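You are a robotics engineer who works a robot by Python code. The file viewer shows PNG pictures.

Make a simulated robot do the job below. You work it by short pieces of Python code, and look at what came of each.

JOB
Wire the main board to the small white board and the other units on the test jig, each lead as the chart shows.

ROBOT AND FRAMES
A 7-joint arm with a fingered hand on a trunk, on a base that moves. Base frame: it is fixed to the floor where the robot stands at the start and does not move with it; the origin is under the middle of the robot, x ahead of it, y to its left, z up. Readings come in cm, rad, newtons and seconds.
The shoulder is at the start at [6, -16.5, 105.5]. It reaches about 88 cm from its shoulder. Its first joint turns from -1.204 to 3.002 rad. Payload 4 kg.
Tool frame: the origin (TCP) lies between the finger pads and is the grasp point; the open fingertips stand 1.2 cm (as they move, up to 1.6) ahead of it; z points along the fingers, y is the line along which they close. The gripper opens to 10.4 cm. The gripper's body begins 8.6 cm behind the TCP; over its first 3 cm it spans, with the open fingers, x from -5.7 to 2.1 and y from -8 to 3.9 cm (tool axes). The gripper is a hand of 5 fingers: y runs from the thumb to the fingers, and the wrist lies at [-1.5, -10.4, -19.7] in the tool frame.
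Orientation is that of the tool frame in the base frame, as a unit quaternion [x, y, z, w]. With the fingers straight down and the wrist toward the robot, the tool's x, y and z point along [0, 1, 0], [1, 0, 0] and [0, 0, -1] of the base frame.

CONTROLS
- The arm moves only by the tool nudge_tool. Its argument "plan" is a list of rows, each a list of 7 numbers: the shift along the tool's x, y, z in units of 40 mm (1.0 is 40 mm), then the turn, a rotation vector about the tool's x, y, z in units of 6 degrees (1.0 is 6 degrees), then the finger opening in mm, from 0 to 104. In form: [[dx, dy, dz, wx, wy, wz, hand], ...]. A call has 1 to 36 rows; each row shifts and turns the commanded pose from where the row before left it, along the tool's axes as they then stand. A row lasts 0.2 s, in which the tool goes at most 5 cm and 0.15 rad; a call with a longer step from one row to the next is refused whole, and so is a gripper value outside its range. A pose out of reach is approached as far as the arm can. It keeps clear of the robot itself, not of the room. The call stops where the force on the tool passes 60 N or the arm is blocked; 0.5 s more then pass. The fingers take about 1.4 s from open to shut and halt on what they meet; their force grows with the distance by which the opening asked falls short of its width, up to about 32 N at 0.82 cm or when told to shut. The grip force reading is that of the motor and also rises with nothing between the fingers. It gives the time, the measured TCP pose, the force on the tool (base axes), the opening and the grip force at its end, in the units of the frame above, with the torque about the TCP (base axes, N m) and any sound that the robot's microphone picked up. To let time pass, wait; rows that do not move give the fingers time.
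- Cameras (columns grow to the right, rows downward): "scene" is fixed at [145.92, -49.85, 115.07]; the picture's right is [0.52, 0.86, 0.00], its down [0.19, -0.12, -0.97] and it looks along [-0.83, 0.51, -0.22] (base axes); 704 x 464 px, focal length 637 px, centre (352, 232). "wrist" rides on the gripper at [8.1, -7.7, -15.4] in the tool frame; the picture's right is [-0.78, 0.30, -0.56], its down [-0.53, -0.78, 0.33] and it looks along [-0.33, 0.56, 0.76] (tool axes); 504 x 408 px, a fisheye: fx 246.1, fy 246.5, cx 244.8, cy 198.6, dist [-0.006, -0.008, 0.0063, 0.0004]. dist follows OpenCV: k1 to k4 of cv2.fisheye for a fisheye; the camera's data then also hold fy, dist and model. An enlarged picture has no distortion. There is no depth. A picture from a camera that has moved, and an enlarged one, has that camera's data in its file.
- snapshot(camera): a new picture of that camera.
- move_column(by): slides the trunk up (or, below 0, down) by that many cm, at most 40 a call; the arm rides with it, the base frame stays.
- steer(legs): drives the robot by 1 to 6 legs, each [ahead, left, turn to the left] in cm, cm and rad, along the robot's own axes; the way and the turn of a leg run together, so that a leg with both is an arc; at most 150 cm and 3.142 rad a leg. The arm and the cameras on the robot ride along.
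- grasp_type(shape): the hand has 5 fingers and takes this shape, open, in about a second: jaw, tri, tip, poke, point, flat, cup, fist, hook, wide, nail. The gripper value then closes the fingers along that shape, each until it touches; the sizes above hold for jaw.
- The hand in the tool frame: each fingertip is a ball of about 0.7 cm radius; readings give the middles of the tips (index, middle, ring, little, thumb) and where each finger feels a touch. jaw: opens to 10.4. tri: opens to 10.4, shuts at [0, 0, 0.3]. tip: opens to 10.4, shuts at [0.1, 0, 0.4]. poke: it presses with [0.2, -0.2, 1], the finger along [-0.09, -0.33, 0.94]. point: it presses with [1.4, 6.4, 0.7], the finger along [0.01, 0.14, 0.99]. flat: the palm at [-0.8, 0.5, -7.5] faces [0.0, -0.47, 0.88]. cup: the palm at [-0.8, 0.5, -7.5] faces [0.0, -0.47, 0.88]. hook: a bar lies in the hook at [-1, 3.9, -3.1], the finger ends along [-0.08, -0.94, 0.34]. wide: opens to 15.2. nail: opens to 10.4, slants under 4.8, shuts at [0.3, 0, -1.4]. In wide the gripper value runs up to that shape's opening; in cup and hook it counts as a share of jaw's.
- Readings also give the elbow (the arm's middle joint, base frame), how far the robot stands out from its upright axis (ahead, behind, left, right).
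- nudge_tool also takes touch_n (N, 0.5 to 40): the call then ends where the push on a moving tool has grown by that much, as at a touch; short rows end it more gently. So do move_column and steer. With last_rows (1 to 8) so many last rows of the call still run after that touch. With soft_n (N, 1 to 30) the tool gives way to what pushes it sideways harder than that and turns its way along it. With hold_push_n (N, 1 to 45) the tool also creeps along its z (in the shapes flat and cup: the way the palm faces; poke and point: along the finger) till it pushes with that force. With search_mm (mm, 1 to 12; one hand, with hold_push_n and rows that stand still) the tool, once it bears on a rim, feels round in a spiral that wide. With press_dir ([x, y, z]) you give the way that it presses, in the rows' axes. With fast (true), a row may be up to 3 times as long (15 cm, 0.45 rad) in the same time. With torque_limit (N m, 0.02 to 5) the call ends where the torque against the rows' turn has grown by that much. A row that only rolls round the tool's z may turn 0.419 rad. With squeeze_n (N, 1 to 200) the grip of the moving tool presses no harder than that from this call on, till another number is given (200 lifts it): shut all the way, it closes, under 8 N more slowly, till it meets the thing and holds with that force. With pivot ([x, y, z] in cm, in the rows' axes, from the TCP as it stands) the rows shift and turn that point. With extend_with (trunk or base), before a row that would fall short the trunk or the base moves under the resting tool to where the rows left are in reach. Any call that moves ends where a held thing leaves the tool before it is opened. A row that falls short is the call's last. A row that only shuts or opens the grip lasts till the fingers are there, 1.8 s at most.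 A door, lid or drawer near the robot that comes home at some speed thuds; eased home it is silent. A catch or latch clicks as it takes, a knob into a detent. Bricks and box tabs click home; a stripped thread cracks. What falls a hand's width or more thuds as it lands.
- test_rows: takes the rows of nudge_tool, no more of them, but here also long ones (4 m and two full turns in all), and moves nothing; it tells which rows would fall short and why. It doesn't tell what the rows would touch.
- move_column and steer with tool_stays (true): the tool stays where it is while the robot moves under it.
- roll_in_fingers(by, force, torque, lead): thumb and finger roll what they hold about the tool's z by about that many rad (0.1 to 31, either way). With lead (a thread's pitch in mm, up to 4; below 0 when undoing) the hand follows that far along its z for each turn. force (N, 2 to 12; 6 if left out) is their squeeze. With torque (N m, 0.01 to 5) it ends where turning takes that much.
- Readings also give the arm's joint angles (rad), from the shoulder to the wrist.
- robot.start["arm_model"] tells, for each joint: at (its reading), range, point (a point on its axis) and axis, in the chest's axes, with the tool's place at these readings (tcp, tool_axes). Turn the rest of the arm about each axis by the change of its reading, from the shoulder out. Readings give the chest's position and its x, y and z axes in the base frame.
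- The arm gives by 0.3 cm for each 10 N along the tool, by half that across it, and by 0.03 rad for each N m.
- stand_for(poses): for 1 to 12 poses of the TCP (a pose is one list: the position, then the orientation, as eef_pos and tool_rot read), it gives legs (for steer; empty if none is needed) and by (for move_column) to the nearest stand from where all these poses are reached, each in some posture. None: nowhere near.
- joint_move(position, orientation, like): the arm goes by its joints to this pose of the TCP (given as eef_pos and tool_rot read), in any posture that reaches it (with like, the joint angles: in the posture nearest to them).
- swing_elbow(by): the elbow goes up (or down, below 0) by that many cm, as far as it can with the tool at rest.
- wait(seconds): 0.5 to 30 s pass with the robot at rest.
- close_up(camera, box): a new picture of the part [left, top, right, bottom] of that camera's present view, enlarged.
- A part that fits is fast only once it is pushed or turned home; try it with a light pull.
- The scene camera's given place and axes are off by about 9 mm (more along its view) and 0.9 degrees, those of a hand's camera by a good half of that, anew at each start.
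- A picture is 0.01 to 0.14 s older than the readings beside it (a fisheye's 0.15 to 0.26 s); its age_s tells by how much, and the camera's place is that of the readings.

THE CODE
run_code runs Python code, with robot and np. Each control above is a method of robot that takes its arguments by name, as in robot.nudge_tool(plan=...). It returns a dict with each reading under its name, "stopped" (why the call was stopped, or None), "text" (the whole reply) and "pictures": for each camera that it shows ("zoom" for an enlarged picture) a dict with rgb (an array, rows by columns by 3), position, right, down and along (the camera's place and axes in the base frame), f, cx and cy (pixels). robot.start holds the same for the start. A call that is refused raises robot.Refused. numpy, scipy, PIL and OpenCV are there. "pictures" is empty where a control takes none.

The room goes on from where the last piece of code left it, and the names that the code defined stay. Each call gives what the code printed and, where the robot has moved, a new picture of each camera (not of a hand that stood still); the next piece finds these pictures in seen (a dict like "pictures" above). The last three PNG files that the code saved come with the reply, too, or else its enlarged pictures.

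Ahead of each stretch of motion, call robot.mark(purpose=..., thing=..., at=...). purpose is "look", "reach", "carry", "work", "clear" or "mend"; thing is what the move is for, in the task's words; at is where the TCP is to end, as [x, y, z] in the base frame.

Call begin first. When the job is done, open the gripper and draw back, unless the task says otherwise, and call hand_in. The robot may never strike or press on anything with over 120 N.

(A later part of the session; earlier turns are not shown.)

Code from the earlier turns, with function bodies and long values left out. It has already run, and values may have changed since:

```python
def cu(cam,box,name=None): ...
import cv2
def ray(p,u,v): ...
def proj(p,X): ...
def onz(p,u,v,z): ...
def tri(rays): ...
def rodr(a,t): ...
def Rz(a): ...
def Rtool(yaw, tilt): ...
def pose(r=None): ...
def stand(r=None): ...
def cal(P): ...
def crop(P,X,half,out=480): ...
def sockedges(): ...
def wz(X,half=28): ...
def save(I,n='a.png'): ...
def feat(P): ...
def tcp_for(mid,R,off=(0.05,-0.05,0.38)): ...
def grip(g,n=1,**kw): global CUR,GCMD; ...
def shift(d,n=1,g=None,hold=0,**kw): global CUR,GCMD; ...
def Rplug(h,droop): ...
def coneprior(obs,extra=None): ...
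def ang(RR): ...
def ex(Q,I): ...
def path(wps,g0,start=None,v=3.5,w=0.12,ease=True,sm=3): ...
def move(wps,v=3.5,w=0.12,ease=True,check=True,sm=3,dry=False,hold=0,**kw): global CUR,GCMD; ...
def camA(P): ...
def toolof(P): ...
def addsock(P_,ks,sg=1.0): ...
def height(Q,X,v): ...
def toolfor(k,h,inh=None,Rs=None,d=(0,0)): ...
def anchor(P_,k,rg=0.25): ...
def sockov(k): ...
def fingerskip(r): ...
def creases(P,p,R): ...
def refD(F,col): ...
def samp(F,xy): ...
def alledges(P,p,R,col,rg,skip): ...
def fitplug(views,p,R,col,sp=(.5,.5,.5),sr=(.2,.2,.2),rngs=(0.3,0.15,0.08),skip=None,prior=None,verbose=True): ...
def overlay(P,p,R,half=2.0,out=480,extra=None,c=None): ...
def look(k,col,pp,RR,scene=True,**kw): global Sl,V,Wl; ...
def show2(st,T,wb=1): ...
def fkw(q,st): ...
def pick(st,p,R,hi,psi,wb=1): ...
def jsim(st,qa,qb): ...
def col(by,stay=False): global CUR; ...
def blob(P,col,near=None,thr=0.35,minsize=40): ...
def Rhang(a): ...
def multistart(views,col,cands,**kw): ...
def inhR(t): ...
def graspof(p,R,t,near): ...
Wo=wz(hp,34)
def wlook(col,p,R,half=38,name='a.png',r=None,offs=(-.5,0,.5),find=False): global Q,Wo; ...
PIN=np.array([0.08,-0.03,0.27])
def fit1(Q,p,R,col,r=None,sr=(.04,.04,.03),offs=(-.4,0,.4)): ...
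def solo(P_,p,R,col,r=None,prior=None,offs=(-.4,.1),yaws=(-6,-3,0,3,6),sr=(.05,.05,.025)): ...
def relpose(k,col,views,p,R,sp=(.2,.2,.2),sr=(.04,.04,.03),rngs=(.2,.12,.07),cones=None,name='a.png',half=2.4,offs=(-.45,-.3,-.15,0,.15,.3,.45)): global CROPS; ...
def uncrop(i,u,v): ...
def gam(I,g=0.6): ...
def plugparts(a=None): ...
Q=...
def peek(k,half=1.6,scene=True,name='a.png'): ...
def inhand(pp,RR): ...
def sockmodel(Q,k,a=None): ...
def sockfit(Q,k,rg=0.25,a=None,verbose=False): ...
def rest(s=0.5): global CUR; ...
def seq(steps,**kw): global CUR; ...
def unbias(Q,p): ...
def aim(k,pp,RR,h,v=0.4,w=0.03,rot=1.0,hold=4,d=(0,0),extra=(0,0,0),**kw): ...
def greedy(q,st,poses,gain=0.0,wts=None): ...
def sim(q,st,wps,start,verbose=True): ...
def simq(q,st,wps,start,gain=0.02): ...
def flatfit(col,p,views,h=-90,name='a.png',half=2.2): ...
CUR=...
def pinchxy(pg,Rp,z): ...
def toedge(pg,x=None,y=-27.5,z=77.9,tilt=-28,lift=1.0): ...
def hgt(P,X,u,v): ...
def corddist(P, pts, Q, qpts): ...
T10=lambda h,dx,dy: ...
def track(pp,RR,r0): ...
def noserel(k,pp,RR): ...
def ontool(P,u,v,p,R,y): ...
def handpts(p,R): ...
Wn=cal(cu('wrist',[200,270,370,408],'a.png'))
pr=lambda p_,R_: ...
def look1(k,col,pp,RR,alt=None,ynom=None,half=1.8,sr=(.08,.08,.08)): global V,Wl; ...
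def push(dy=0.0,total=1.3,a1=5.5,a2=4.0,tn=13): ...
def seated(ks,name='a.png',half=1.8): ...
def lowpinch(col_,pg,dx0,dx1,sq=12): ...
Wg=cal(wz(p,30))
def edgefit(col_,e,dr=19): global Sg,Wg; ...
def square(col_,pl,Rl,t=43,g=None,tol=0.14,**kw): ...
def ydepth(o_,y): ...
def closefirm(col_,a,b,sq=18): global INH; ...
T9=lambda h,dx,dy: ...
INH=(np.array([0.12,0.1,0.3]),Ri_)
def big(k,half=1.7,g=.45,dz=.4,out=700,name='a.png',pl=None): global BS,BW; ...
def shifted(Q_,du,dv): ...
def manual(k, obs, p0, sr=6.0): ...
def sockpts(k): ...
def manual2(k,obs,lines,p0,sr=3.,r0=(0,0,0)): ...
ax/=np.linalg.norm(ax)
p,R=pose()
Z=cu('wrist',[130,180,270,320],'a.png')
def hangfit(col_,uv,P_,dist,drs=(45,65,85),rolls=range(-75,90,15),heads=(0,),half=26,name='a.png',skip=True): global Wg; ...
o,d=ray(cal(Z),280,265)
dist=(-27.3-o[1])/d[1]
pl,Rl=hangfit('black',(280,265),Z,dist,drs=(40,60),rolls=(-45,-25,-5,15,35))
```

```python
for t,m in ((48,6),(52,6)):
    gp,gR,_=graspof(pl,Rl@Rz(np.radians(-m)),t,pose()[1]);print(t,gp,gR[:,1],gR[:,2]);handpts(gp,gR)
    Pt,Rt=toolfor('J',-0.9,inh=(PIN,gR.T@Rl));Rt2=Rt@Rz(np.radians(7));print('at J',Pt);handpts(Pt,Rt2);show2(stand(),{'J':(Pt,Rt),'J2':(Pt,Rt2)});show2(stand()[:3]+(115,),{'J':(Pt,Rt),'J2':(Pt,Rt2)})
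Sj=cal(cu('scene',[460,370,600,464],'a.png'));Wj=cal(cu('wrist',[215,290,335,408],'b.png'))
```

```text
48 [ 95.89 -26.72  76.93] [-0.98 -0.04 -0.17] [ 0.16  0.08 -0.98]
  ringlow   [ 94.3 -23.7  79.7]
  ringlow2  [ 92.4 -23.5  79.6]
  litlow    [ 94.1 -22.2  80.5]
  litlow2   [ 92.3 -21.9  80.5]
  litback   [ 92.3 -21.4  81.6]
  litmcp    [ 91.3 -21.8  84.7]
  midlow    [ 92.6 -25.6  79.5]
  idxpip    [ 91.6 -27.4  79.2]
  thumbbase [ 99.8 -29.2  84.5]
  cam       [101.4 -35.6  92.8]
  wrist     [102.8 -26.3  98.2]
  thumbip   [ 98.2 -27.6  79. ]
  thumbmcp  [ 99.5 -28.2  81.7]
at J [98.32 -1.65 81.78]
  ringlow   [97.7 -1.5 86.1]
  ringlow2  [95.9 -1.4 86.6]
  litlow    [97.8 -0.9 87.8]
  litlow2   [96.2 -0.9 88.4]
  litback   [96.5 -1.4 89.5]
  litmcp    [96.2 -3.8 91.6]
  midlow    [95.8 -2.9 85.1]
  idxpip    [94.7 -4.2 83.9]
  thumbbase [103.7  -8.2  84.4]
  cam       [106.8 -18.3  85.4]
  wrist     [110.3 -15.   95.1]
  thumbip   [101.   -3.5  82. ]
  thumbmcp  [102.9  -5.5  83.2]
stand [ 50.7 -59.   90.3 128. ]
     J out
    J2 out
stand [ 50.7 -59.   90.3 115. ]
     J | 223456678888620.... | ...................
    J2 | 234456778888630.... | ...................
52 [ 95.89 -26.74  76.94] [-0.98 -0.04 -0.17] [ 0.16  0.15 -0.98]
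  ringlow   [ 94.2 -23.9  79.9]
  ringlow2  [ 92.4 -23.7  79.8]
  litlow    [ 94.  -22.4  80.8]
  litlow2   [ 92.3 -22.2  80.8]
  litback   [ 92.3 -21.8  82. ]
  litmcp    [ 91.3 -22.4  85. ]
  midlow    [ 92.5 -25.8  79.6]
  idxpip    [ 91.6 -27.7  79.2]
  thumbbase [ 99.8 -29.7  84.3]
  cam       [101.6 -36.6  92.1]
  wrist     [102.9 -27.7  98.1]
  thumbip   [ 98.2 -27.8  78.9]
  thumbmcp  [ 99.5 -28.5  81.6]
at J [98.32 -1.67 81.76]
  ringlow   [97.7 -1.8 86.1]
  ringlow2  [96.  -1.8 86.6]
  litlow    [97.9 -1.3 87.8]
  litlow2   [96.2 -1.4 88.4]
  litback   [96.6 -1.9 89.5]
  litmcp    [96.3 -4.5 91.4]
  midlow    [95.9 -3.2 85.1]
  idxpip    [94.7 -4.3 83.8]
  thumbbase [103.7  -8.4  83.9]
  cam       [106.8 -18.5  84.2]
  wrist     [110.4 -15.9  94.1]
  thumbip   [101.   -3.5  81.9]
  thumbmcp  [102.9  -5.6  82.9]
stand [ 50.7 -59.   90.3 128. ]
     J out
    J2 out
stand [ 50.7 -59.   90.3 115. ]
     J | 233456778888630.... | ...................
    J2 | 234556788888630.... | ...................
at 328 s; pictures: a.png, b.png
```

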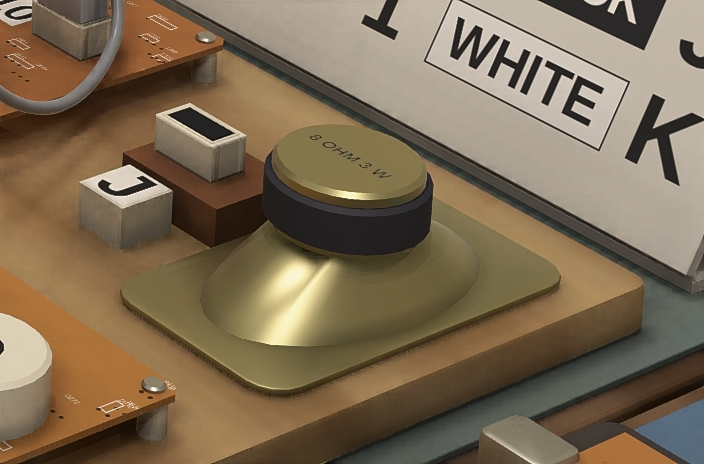

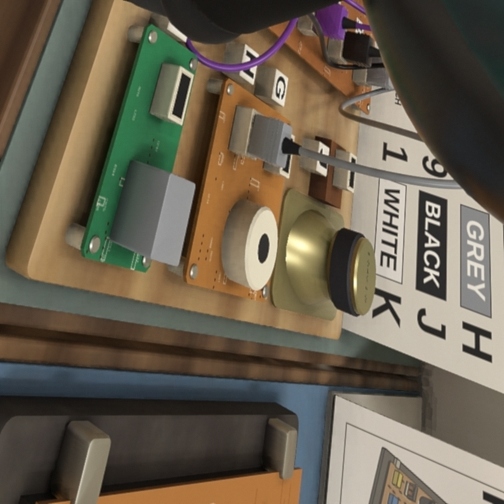

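```python
Xm=tri([ray(Sj,349,157),ray(Wj,365,272)]);Xm=Xm[0] if isinstance(Xm,tuple) else Xm;print('magnet top',Xm,'r',np.linalg.norm(onz(Sj,427,168,Xm[2])-Xm),'ring r',np.linalg.norm(onz(Sj,434,190,Xm[2]-.3)[:2]-Xm[:2]))
gp,gR,Rl=graspof(pl,Rl@Rz(np.radians(-9)),63,pose()[1]);handpts(gp,gR)
move([(gp-gR[:,2]*2.5,gR,27),(gp,gR,27)],v=1.2,sm=2,check=False,hold=4,touch_n=2.5)
if CUR['stopped']:rest()
a,b,o_,Ri_=wlook('black',pl,Rl@Rz(np.radians(9)),offs=(-.3,.3))
```

```text
magnet top [102.56  -1.32  82.15] r 1.6109010456543431 ring r 1.83302682017244
  ringlow   [ 94.2 -24.7  80.4]
  ringlow2  [ 92.4 -24.6  80.4]
  litlow    [ 94.  -23.4  81.6]
  litlow2   [ 92.2 -23.3  81.7]
  litback   [ 92.3 -23.1  83. ]
  litmcp    [ 91.5 -24.3  85.9]
  midlow    [ 92.7 -26.6  79.9]
  idxpip    [ 91.8 -28.4  79.1]
  thumbbase [100.4 -30.8  83.5]
  cam       [103.  -38.8  89.8]
  wrist     [104.1 -31.   97.3]
  thumbip   [ 98.4 -28.   78.6]
  thumbmcp  [ 99.9 -29.1  81. ]
t 331.0 pos [95.69, -26.73, 77.05] rot [0.734, -0.656, -0.077, -0.158] F [-0.3, -0.4, -1.6] T [-0.02, 0.06, -0.03] gap 2.49 grip 0.1 stopped None
    ['mean force: [-0.14, -1.09, -0.32]', 'touch: [-, -, -, -, [-0.55, -2.31, 1.15]]', "joints allow a turn about the tool's z of: [2.618, -2.967]"]
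best inliers 103
[ 95.91 -26.77  76.73] droop 44.6 head -2.2 roll 14.2 in tool [ 0.35 -0.31  0.2 ] axes x [ 0.08 -0.99 -0.15] z [0.9  0.   0.44]
at 331 s; pictures: scene, wrist, a.png
```

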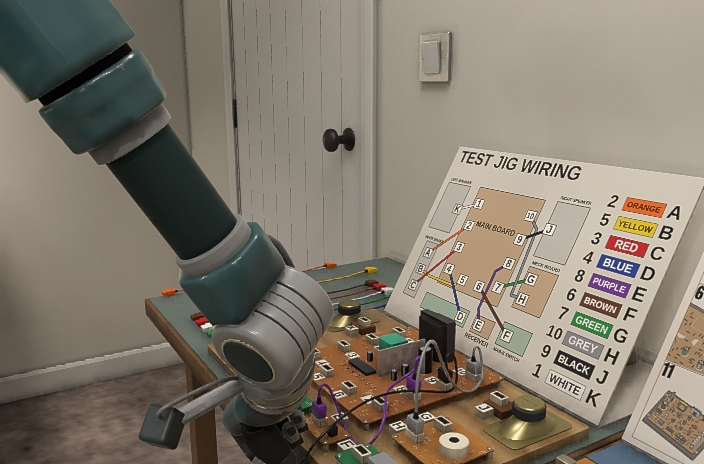

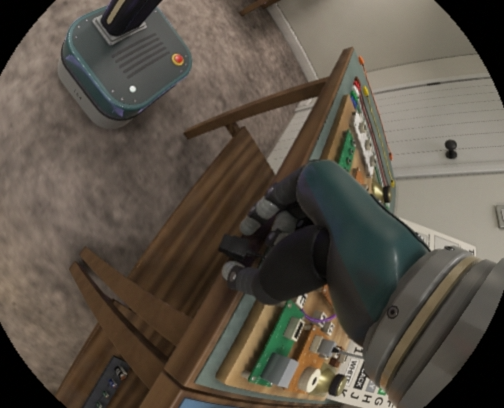

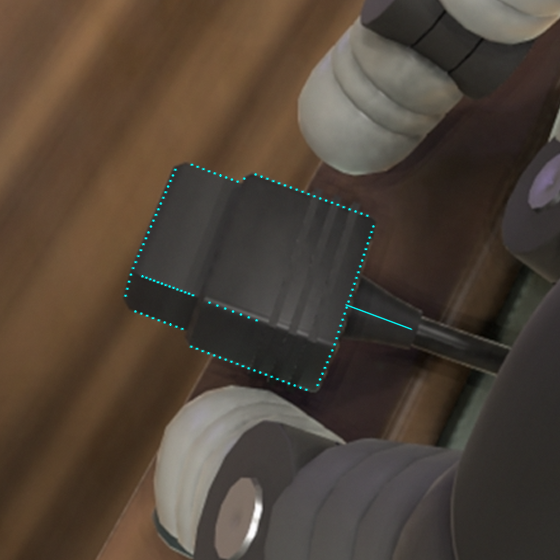

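```python
p,R=pose();shift(R@np.array([0.27,-0.2,0.05]),n=1);grip(0,squeeze_n=5)
p,R=pose();robot.mark(purpose='carry',thing='black lead, second plug, lower over the edge for a steeper grip',at=[96.2,-28,75])
R1=Rtool(183,30);R2=Rtool(180,40)
move([([96.0,-27.6,76.2],R1,0),([96.1,-28.1,75.0],R2,0)],v=0.6,w=0.09,ease=False,check=False,touch_n=2.0,hold=2)
robot.mark(purpose='reach',thing='black lead, second plug, square grip',at=[96.1,-27.7,75])
grip(27);rest(0.6)
p,R=pose();g0=p+R@PIN+[0,.3,0];Wg=cal(wz(g0,34))
a,b=multistart([Wg],'black',[(g0+[0,dy,0],Rplug(-90,dr)@Rz(np.radians(ro))) for dy in(-.3,.3) for dr in (55,70) for ro in(-5,15,35)],sp=(1,1,1),sr=(.25,.25,.25),skip=fingerskip(CUR))
a,b,o_,Ri_=wlook('black',a,b,offs=(-.3,.3));print(b[:,2]);Z=cu('scene',[280,310,514,464],'b.png')
```

```text
t 331.7 pos [95.95, -26.8, 77.0] rot [0.734, -0.656, -0.078, -0.159] F [-0.7, 0.9, 0.2] T [0.01, 0.02, 0.01] gap 2.54 grip 0.0 stopped None
    ["joints allow a turn about the tool's z of: [2.618, -2.967]"]
t 333.0 pos [95.94, -26.85, 76.99] rot [0.734, -0.657, -0.077, -0.157] F [0.6, -1.0, 0.2] T [-0.01, -0.02, 0.0] gap 0.74 grip 4.8 stopped None
    ['mean force: [-0.23, 0.12, 0.0]', 'touch: [[0.11, 0.7, 0.43], -, -, -, [0.03, -1.0, 0.36]]', "joints allow a turn about the tool's z of: [2.618, -2.967]"]
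t 334.7 pos [96.08, -28.06, 74.84] rot [0.665, -0.664, -0.242, -0.243] F [1.2, 0.1, 0.3] T [0.0, 0.04, 0.0] gap 0.7 grip 5.1 stopped None
    ['mean force: [-0.04, 0.33, 0.47]', 'touch: [[0.2, 0.65, 0.39], -, -, -, [-0.01, -0.99, 0.48]]', "joints allow a turn about the tool's z of: [3.142, -2.269]"]
t 336.2 pos [96.11, -28.08, 74.85] rot [0.665, -0.664, -0.241, -0.243] F [0.1, 1.1, -0.2] T [-0.02, 0.02, 0.01] gap 2.54 grip 0.1 stopped None
    ['mean force: [-0.14, 0.17, -0.01]', "joints allow a turn about the tool's z of: [3.142, -2.269]"]
t 336.9 pos [96.1, -28.08, 74.84] rot [0.665, -0.664, -0.241, -0.243] F [-0.3, 0.4, 0.1] T [0.02, 0.02, -0.02] gap 2.53 grip 0.1 stopped None
    ['mean force: [-0.02, -0.09, 0.07]']
best inliers 115
best inliers 113
[ 96.39 -27.9   74.85] droop 60.7 head -14.8 roll 13.1 in tool [-0.07 -0.29  0.26] axes x [ 0.05 -0.94 -0.33] z [ 0.93 -0.08  0.36]
[ 0.08 -0.48 -0.87]
at 337 s; pictures: scene, wrist, a.png, b.png
```

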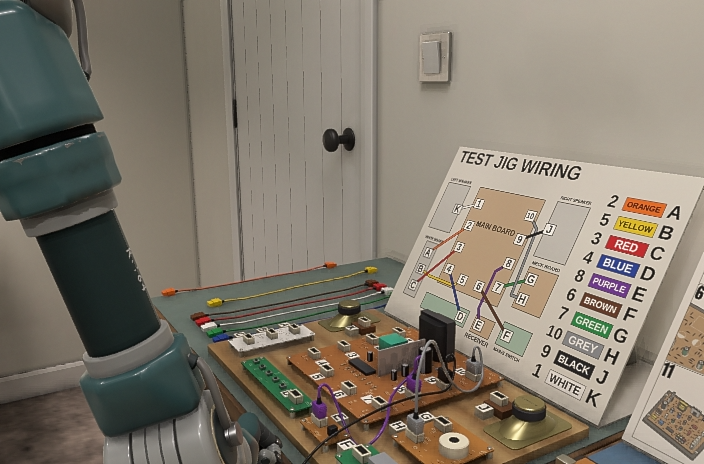

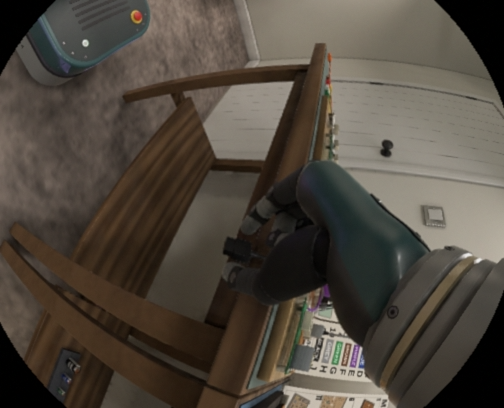

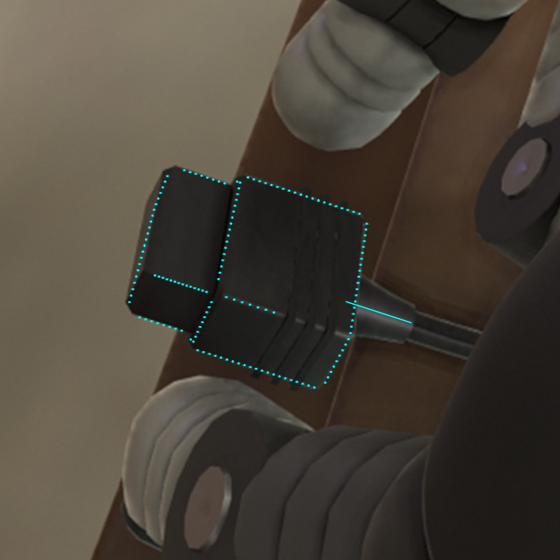

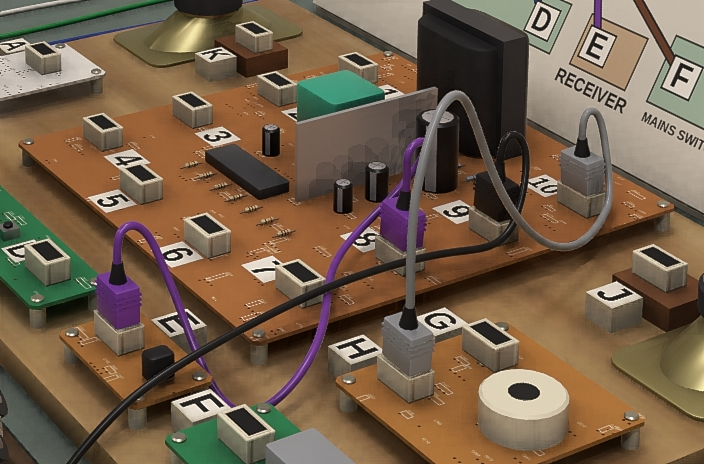

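```python
pl,Rl=a,b
for t,m in ((46,4),(50,4)):
    gp,gR,_=graspof(pl-Rl[:,2]*0.25,Rl@Rz(np.radians(-m)),t,pose()[1]);print(t,gp,gR[:,1],gR[:,2]);handpts(gp,gR)
print(CUR['joint angles'])
```

```text
46 [ 96.28 -27.78  75.34] [-0.96  0.19 -0.2 ] [ 0.24  0.28 -0.93]
  ringlow   [ 95.1 -25.2  78.7]
  ringlow2  [ 93.3 -24.7  78.6]
  litlow    [ 95.1 -23.9  79.8]
  litlow2   [ 93.4 -23.3  79.9]
  litback   [ 93.4 -23.2  81.1]
  litmcp    [ 92.1 -24.1  84. ]
  midlow    [ 93.  -26.7  78. ]
  idxpip    [ 91.8 -28.2  77.3]
  thumbbase [ 99.1 -32.7  82.1]
  cam       [ 99.  -41.1  88.6]
  wrist     [101.7 -33.8  96.1]
  thumbip   [ 98.3 -29.6  77.1]
  thumbmcp  [ 99.2 -31.   79.7]
50 [ 96.28 -27.8   75.34] [-0.96  0.19 -0.2 ] [ 0.25  0.34 -0.9 ]
  ringlow   [ 95.  -25.5  78.8]
  ringlow2  [ 93.2 -25.   78.8]
  litlow    [ 95.  -24.3  80.1]
  litlow2   [ 93.3 -23.7  80.2]
  litback   [ 93.3 -23.6  81.4]
  litmcp    [ 92.  -24.7  84.1]
  midlow    [ 93.  -26.9  78.1]
  idxpip    [ 91.7 -28.4  77.2]
  thumbbase [ 99.1 -33.2  81.8]
  cam       [ 99.  -42.   87.7]
  wrist     [101.5 -35.2  95.8]
  thumbip   [ 98.3 -29.7  77. ]
  thumbmcp  [ 99.2 -31.3  79.5]
[0.806, 1.398, -2.135, 1.281, 0.55, 0.881, -0.574]
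at 337 s; pictures: none, as the robot has not moved
```

```python
gp,gR,_=graspof(pl-Rl[:,2]*0.25,Rl@Rz(np.radians(-4)),48,pose()[1])
move([(gp,gR,24)],v=0.7,w=0.08,ease=False,hold=4,check=False,touch_n=2.5)
if CUR['stopped']:rest()
a,b,o_,Ri_=wlook('black',pl,Rl,offs=(-.3,.3));print('wanted',PIN+inhR(48)[:,2]*.25,CUR['fingertips'])
```

```text
t 339.0 pos [96.38, -27.88, 75.41] rot [-0.636, 0.744, 0.039, 0.2] F [-0.3, 0.0, 0.9] T [0.02, 0.0, 0.04] gap 2.22 grip 0.1 stopped None
    ['mean force: [-0.07, -0.08, -0.11]', "joints allow a turn about the tool's z of: [0.175, -3.316]"]
best inliers 108
[ 96.32 -27.82  74.69] droop 53.4 head -11.4 roll 15.1 in tool [ 0.22 -0.01  0.7 ] axes x [-0.02 -1.   -0.06] z [ 0.82 -0.05  0.58]
wanted [ 0.27 -0.03  0.44] [[-0.08, 1.9, 0.38], [-0.81, -0.41, -4.71], [-2.5, -0.65, -5.54], [-3.55, -0.89, -6.3], [-0.01, -1.99, 0.29]]
at 339 s; pictures: scene, wrist, a.png
```

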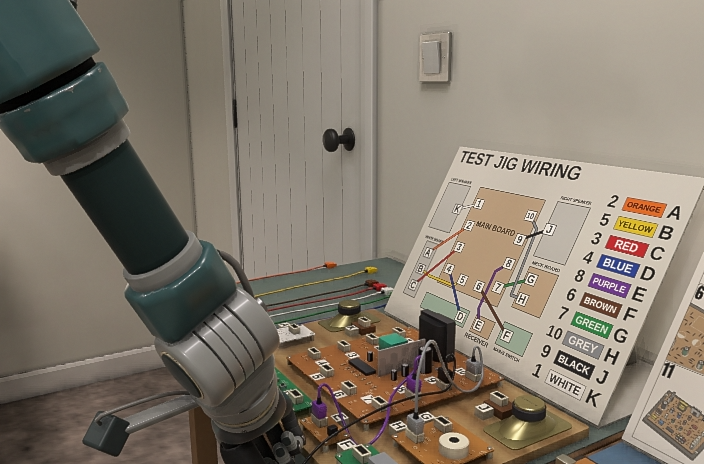

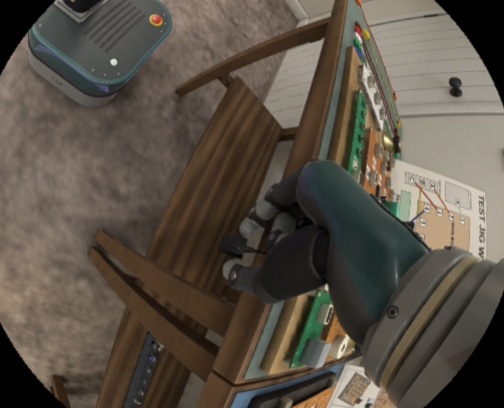

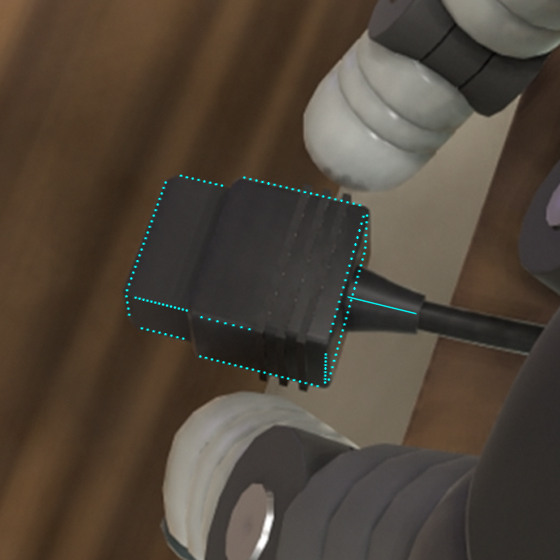

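```python
a2,b2=multistart([Wg,Q],'black',[(a,b),(pl,Rl)],sp=(1,1,1),sr=(.2,.2,.2),rngs=(.2,.12,.07));print(a2,ang(b2));tp,tR=toolof(Wo);print(tR.T@(a2-tp),tR.T@b2[:,2],tR.T@b2[:,0])
save(np.hstack([gam(overlay(V_,a2,b2,2.2,600),.5) for V_ in(Wg,Q)]));save(np.hstack([gam(crop(V_,a2,2.2,600)['rgb'],.4) for V_ in(Wg,Q)]),'b.png')
```

```text
best inliers 197
[ 96.33 -27.81  74.79] droop 59.2 head -13.4 roll 13.0
[ 0.18 -0.04  0.61] [ 0.76 -0.01  0.65] [ 0.03 -1.   -0.04]
at 339 s; pictures: a.png, b.png
```

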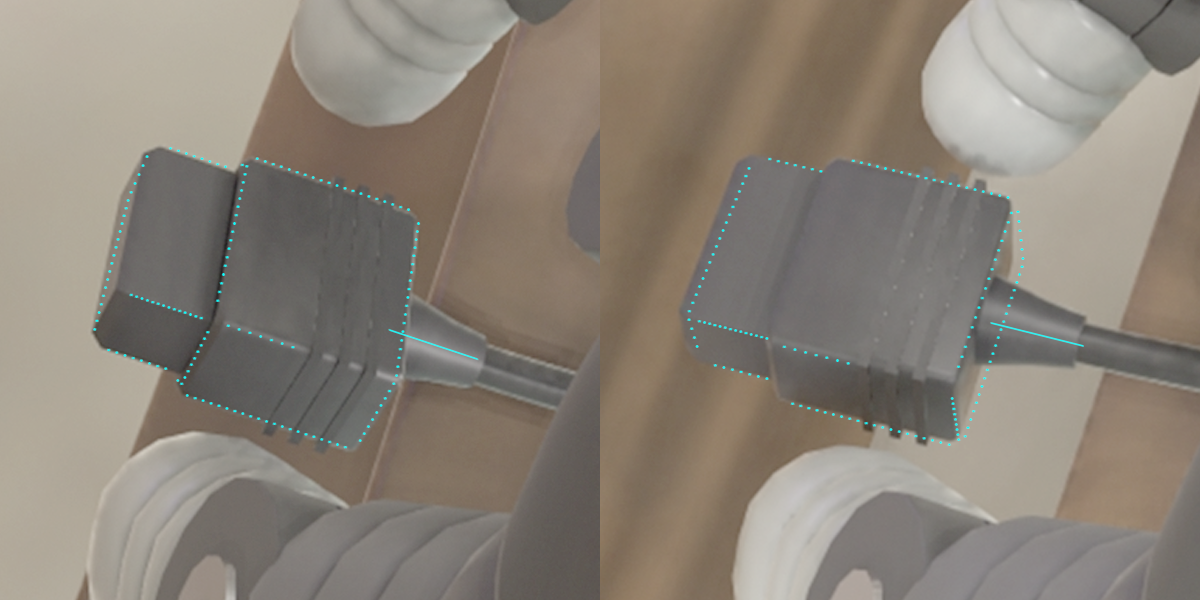

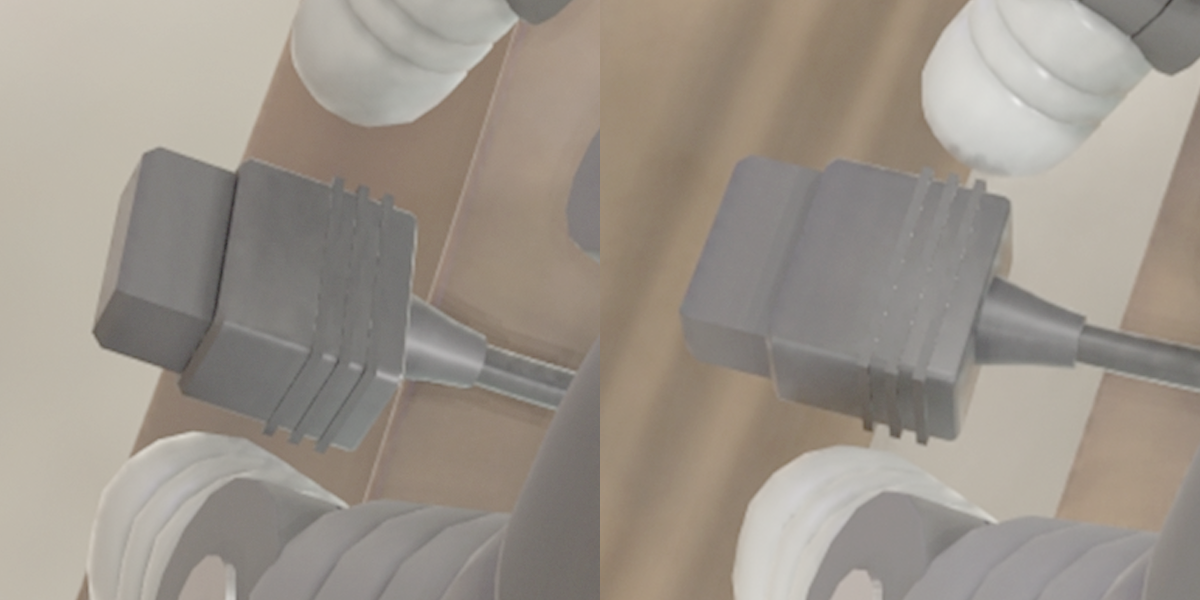

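```python
p,R=pose();R2=R@rodr(np.array([0,1.,0]),np.radians(2.5))
move([(p+R@np.array([-0.06,0.03,0.2]),R2,24)],v=0.5,ease=False,hold=3,check=False,touch_n=2.5)
if CUR['stopped']:rest()
a,b=closefirm('black',a,b,sq=14);print(INH)
```

```text
t 340.0 pos [96.35, -27.7, 75.11] rot [-0.635, 0.75, 0.024, 0.185] F [0.8, 0.4, 0.1] T [0.0, 0.01, 0.01] gap 2.22 grip 0.1 stopped None
    ['mean force: [-0.05, 0.08, -0.44]', "joints allow a turn about the tool's z of: [0.175, -3.316]"]
t 341.3 pos [96.35, -27.7, 75.11] rot [-0.635, 0.75, 0.024, 0.185] F [0.0, -0.8, 0.9] T [-0.02, 0.0, 0.03] gap 0.92 grip 6.9 stopped None
    ['mean force: [-0.13, 0.01, 0.05]', 'touch: [[0.12, 0.74, 0.5], -, -, -, [0.01, -0.87, 0.26]]', "joints allow a turn about the tool's z of: [0.175, -3.316]"]
t 342.1 pos [96.35, -27.69, 75.12] rot [-0.635, 0.75, 0.025, 0.184] F [-0.5, -0.2, 0.3] T [-0.01, 0.04, 0.03] gap 0.78 grip 14.0 stopped None
    ['mean force: [-0.3, 0.1, 0.08]', 'touch: [[0.37, 0.7, 0.45], -, -, -, [0.02, -0.87, 0.31]]', "joints allow a turn about the tool's z of: [0.175, -3.316]"]
tips [0.49 1.12 0.49] [-0.14 -1.31  0.27]
best inliers 96
[ 96.49 -28.14  74.94] droop 48.9 head 0.7 roll 19.5 in tool [ 0.51 -0.31  0.18] axes x [-0.23 -0.97 -0.08] z [ 0.76 -0.23  0.61]
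(array([ 0.51, -0.31,  0.18]), array([[-0.23,  0.61,  0.76],
       [-0.97, -0.08, -0.23],
       [-0.08, -0.79,  0.61]]))
at 342 s; pictures: scene, wrist, a.png
```

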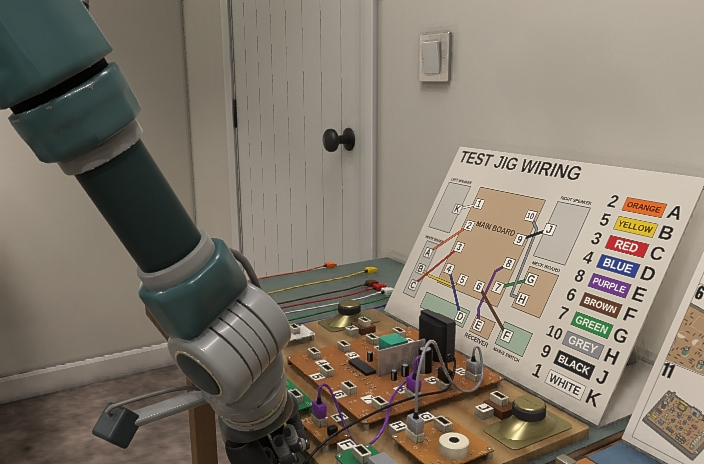

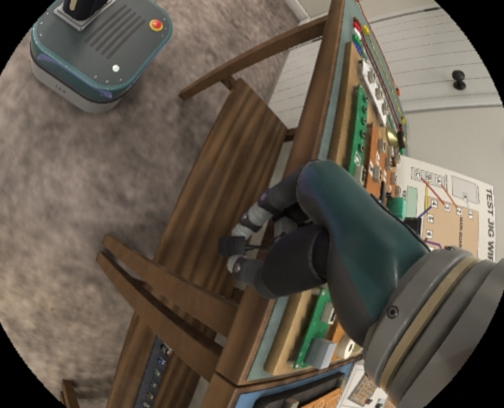

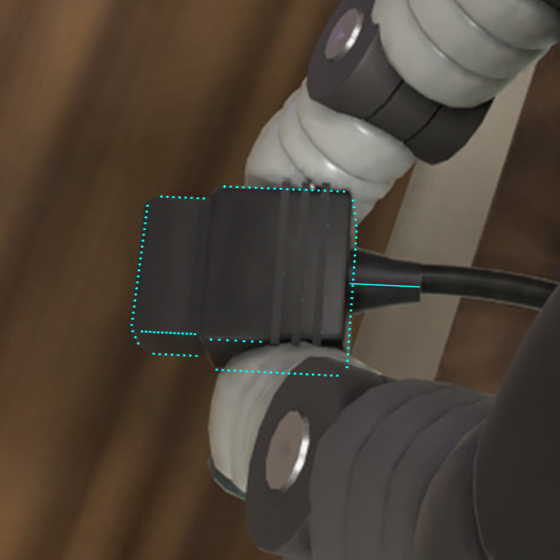

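```python
robot.mark(purpose='carry',thing='black lead, second plug, to socket J',at=[98.4,-1.9,83.2])
p,R=pose();Rt=Rtool(180,50)
move([(p+[0,-.3,2.5],R,0),([96.5,-26.5,84],Rtool(178,32),0),([96.3,-21,92],Rtool(180,45),0),([96,-15,100],Rt,0)],v=2.4,w=0.1)
col(-9)
wps=[([96,-7,91.5],Rt,0),([96,-2.2,88],Rt,0)]
print(simq(np.array(CUR['joint angles']),stand(),wps+[([98.4,-1.9,81.8],Rtool(180,52)@Rz(np.radians(7)),0)],pose())[:3])
```

```text
t 345.5 pos [95.99, -14.98, 100.04] rot [0.642, -0.641, -0.297, -0.298] F [0.0, 0.7, -0.2] T [0.0, 0.0, -0.01] gap 0.83 grip 14.2 stopped None
    ['touch: [[0.25, 0.69, 0.42], -, -, -, [0.28, -0.86, 0.26]]', "joints allow a turn about the tool's z of: [2.793, -2.793]"]
t 347.2 pos [95.91, -15.08, 91.03] rot [0.642, -0.641, -0.297, -0.298] F [-0.1, 0.2, 0.6] T [-0.01, -0.02, 0.01] gap 0.83 grip 14.3 stopped None
    ['touch: [[0.34, 0.66, 0.37], -, -, -, [0.22, -0.9, 0.33]]']
   q [1.269, 1.768, -1.74, 1.646, -0.295, 0.787, 0.323] elbow [100.15, -57.37, 119.72] chest [50.48, -58.96, 118.6]
(array([ 0.98,  1.24, -1.59,  0.96,  0.04,  0.91,  0.11]), np.float64(0.8353445803324981), np.float64(0.12695283574997274))
at 347 s; pictures: scene, wrist
```

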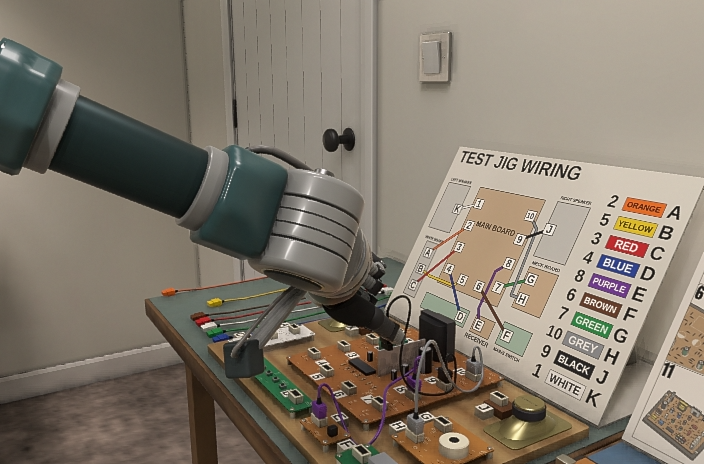

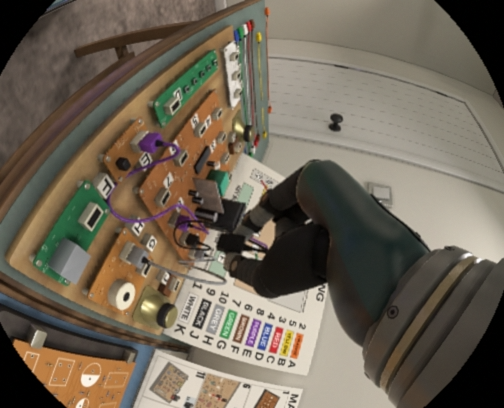

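```python
p,R=pose()
def inh_now(col_,o0,R0_,name='b.png',sr=(.12,.12,.08)):
    global INH,Wo,Q
    p,R=pose();t=np.array(CUR['fingertips']);y=(t[0][1]+t[4][1])/2-0.03
    Wo=wz(p+R@o0,34);Q=cal(Wo);tp,tR=toolof(Wo)
    pr=lambda p_,R_:[((tR.T@(p_-tp))[1]-y)/0.05]
    cands=[(tp+tR@(o0+[dx,0,0]),tR@Rz(np.radians(z))@R0_) for dx in(-.15,.15) for z in(-6,0,6)]
    a,b=multistart([Q],col_,cands,sp=(.6,.6,.6),sr=sr,rngs=(.3,.15,.1,.07),skip=fingerskip(CUR),prior=pr)
    INH=(tR.T@(a-tp),tR.T@b);print('in hand',INH[0],'axis',INH[1][:,2],'x',INH[1][:,0],'tips',t[0],t[4])
    save(np.hstack([gam(overlay(Q,a,b,2.2,500),.55),gam(crop(Q,a,2.2,500)['rgb'],.5)]),name);return a,b
a,b=inh_now('black',np.array([0.45,-0.1,0.45]),inhR(52))
Pt,Rt=toolfor('J',3.0);print(Pt)
move([([99.3,-11,91.3],R,0),([99.3,-5,89.5],Rt,0),(Pt,Rt,0)],v=1.8,hold=4)
Z=cu('scene',[380,290,560,440],'a.png');Z=cu('wrist',[150,160,310,320],'c.png')
```

```text
best inliers 77
in hand [ 0.64 -0.16  0.23] axis [ 0.85 -0.09  0.52] x [-0.07 -1.   -0.07] tips [0.26 1.09 0.57] [ 0.3  -1.41  0.38]
[98.23 -1.37 86.11]
t 350.5 pos [98.29, -1.16, 86.16] rot [-0.604, 0.626, 0.38, 0.314] F [-0.5, -0.4, 0.5] T [0.01, 0.0, -0.04] gap 0.83 grip 13.9 stopped None
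    ['mean force: [0.06, 0.44, -0.46]', 'touch: [[0.25, 0.72, 0.38], -, -, -, [0.27, -0.83, 0.35]]', "joints allow a turn about the tool's z of: [2.793, -2.793]"]
at 351 s; pictures: scene, wrist, b.png, a.png, c.png
```

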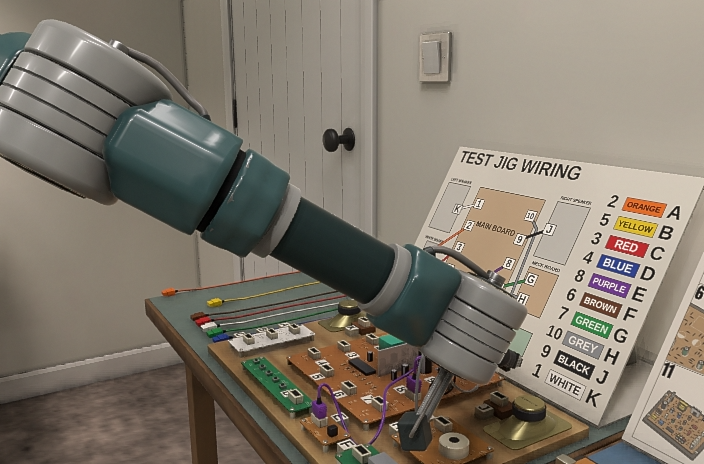

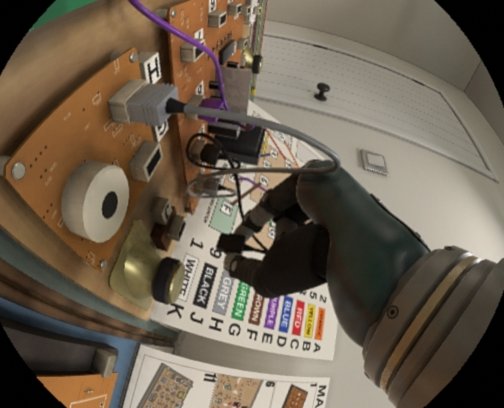

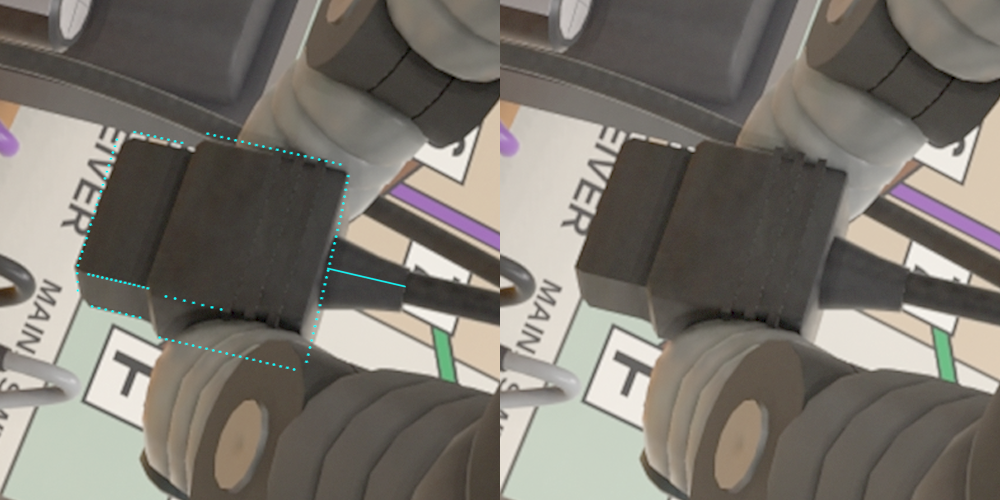

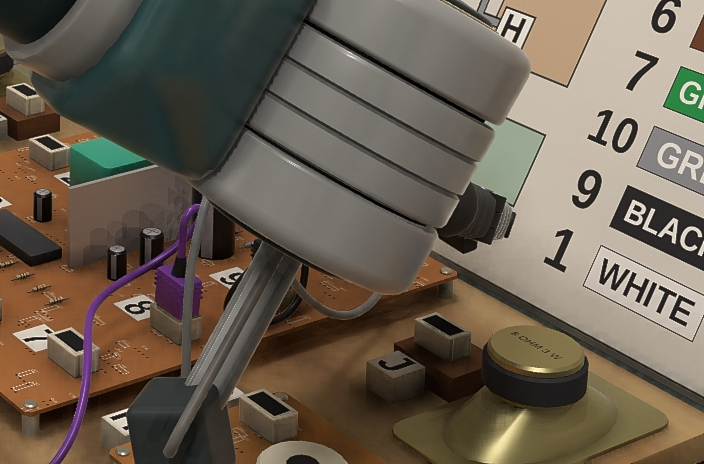

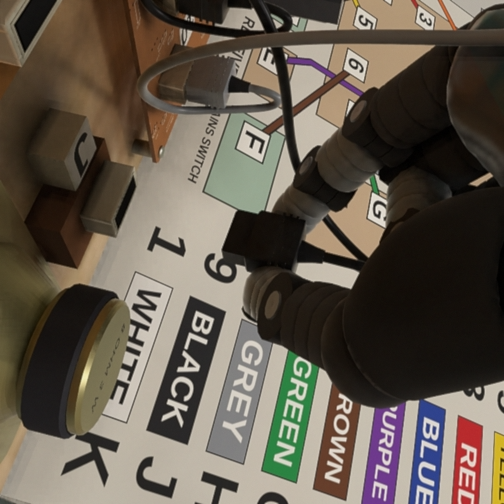

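```python
Sj2=cal(cu('scene',[345,385,465,464]));Wl=robot.snapshot(camera='wrist')['pictures']['wrist'];Wc=cal(Wl)
A=camA(Wc);o=np.array(Wc['position']);print(o,A)
I=Sj2['rgb'].copy()
def cube(o,A,s=(1.25,1.25),z=(-2.6,-0.1)):
    return np.array([o+A@np.array([i*s[0],j*s[1],k]) for i in(-1,1) for j in(-1,1) for k in z])
C=cube(o,A);uv=proj(Sj2,C)
for i in range(8):
    for j in range(i):
        if bin(i^j).count('1')==1:cv2.line(I,tuple(int(x) for x in uv[i]),tuple(int(x) for x in uv[j]),(0,255,255),1)
save(gam(I,.6));print(C.round(1))
Sb=cal(cu('scene',[620,400,704,464],'b.png'))
```

```text
[106.51 -19.16  86.5 ] [[-0.21  0.78 -0.58]
 [-0.08  0.58  0.81]
 [ 0.97  0.22 -0.06]]
[[107.3 -21.9  85.2]
 [105.8 -19.9  85. ]
 [109.3 -20.4  85.7]
 [107.8 -18.4  85.6]
 [106.8 -22.1  87.6]
 [105.3 -20.1  87.5]
 [108.7 -20.6  88.1]
 [107.3 -18.6  88. ]]
at 351 s; pictures: a.png, b.png
```

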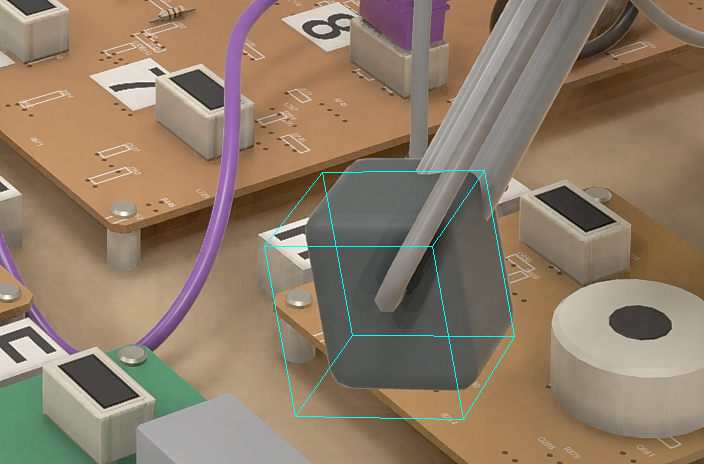

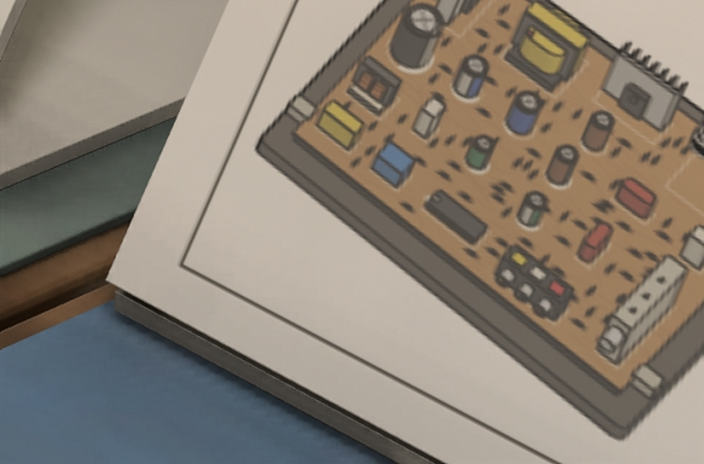

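```python
def t2(P1,a,P2,b):
    X=tri([ray(P1,*a),ray(P2,*b)]);return (X[0] if isinstance(X,tuple) else X).round(1)
print('clamp',t2(Wn,(163,421),Wj,(88,421)),t2(Wn,(184,443),Wj,(108,438)),t2(Wn,(148,421),Wj,(72,421)))
print('block',t2(Wn,(232,222),Wj,(163,190)),t2(Wn,(262,207),Wj,(195,178)),t2(Wn,(250,288),Wj,(183,270)),t2(Wn,(222,280),Wj,(155,258)))
print('block z=81.9',[onz(Wj,*uv,81.9).round(1) for uv in ((163,190),(195,178),(183,270),(155,258))])
save(np.hstack([Wn['rgb'],Wj['rgb']]))
```

```text
clamp [109.5 -17.5  78.6] [109.4 -18.   79.9] [109.3 -18.8  78.9]
block [102.7 -23.3  83.2] [101.9 -18.5  81.3] [104.8 -14.6  79.3] [104.5 -19.3  80.8]
block z=81.9 [array([102.6, -21.2,  81.9]), array([101.8, -19.4,  81.9]), array([104.5, -18.9,  81.9]), array([104.4, -20.8,  81.9])]
at 351 s; pictures: a.png
```

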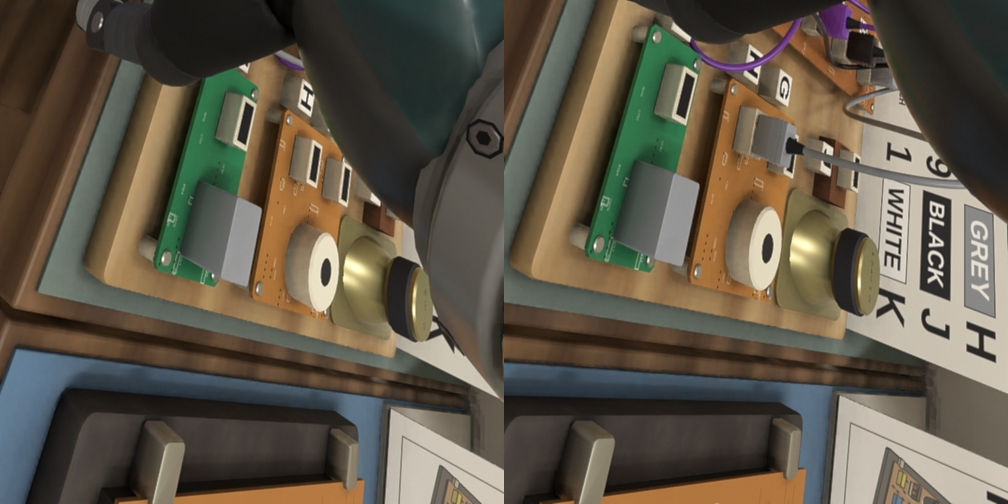

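```python
INH=(np.array([0.57,-0.09,0.36]),rodr(np.array([0,1.,0]),np.radians(-1.5))@INH[1]);Pt,Rt=toolfor('J',0.5)
move([(Pt+[0,0,.7],Rt,0),(Pt,Rt,0)],v=0.8,ease=False,check=False,hold=4,touch_n=3)
if CUR['stopped']:rest()
p,R=pose();pp,RR=look('J','black',p+R@INH[0],R@INH[1],sr=(.06,.06,.06));print(CUR['fingertips'][0],CUR['fingertips'][4]);big('J',half=2.2,dz=.6,name='b.png');sockpts('J')
```

```text
t 352.9 pos [98.33, -1.6, 83.81] rot [-0.613, 0.629, 0.37, 0.304] F [0.2, -0.2, 0.1] T [-0.04, -0.02, 0.0] gap 0.58 grip 13.6 stopped None
    ['mean force: [-0.14, 0.23, 0.04]', 'touch: [[0.71, 0.46, 0.39], -, -, -, [-0.23, -0.82, 0.28]]', "joints allow a turn about the tool's z of: [2.793, -2.793]"]
  socket J shift cm [ 0.06 -0.24] edges [10 10  0 10 10 10  9]
  socket J shift cm [-0.01 -0.01] edges [ 0 10  0  7 10 10  0]
nose rel [ 0.27 -0.65  1.03] rot err deg [-1.2  2.5  4.1] inliers [18, 34] along ray -0.62
[0.98, 0.82, 0.39] [-0.55, -1.12, 0.23]
FR bottom [ 72. 396.] [1081.  644.]
BR bottom [ 89. 468.] [1205.  601.]
FL bottom [167. 135.] [875. 521.]
FR top [208. 426.] [1088.  519.]
BR top [220. 498.] [1212.  477.]
FL top [296. 163.] [881. 398.]
at 354 s; pictures: scene, wrist, a.png, b.png
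```

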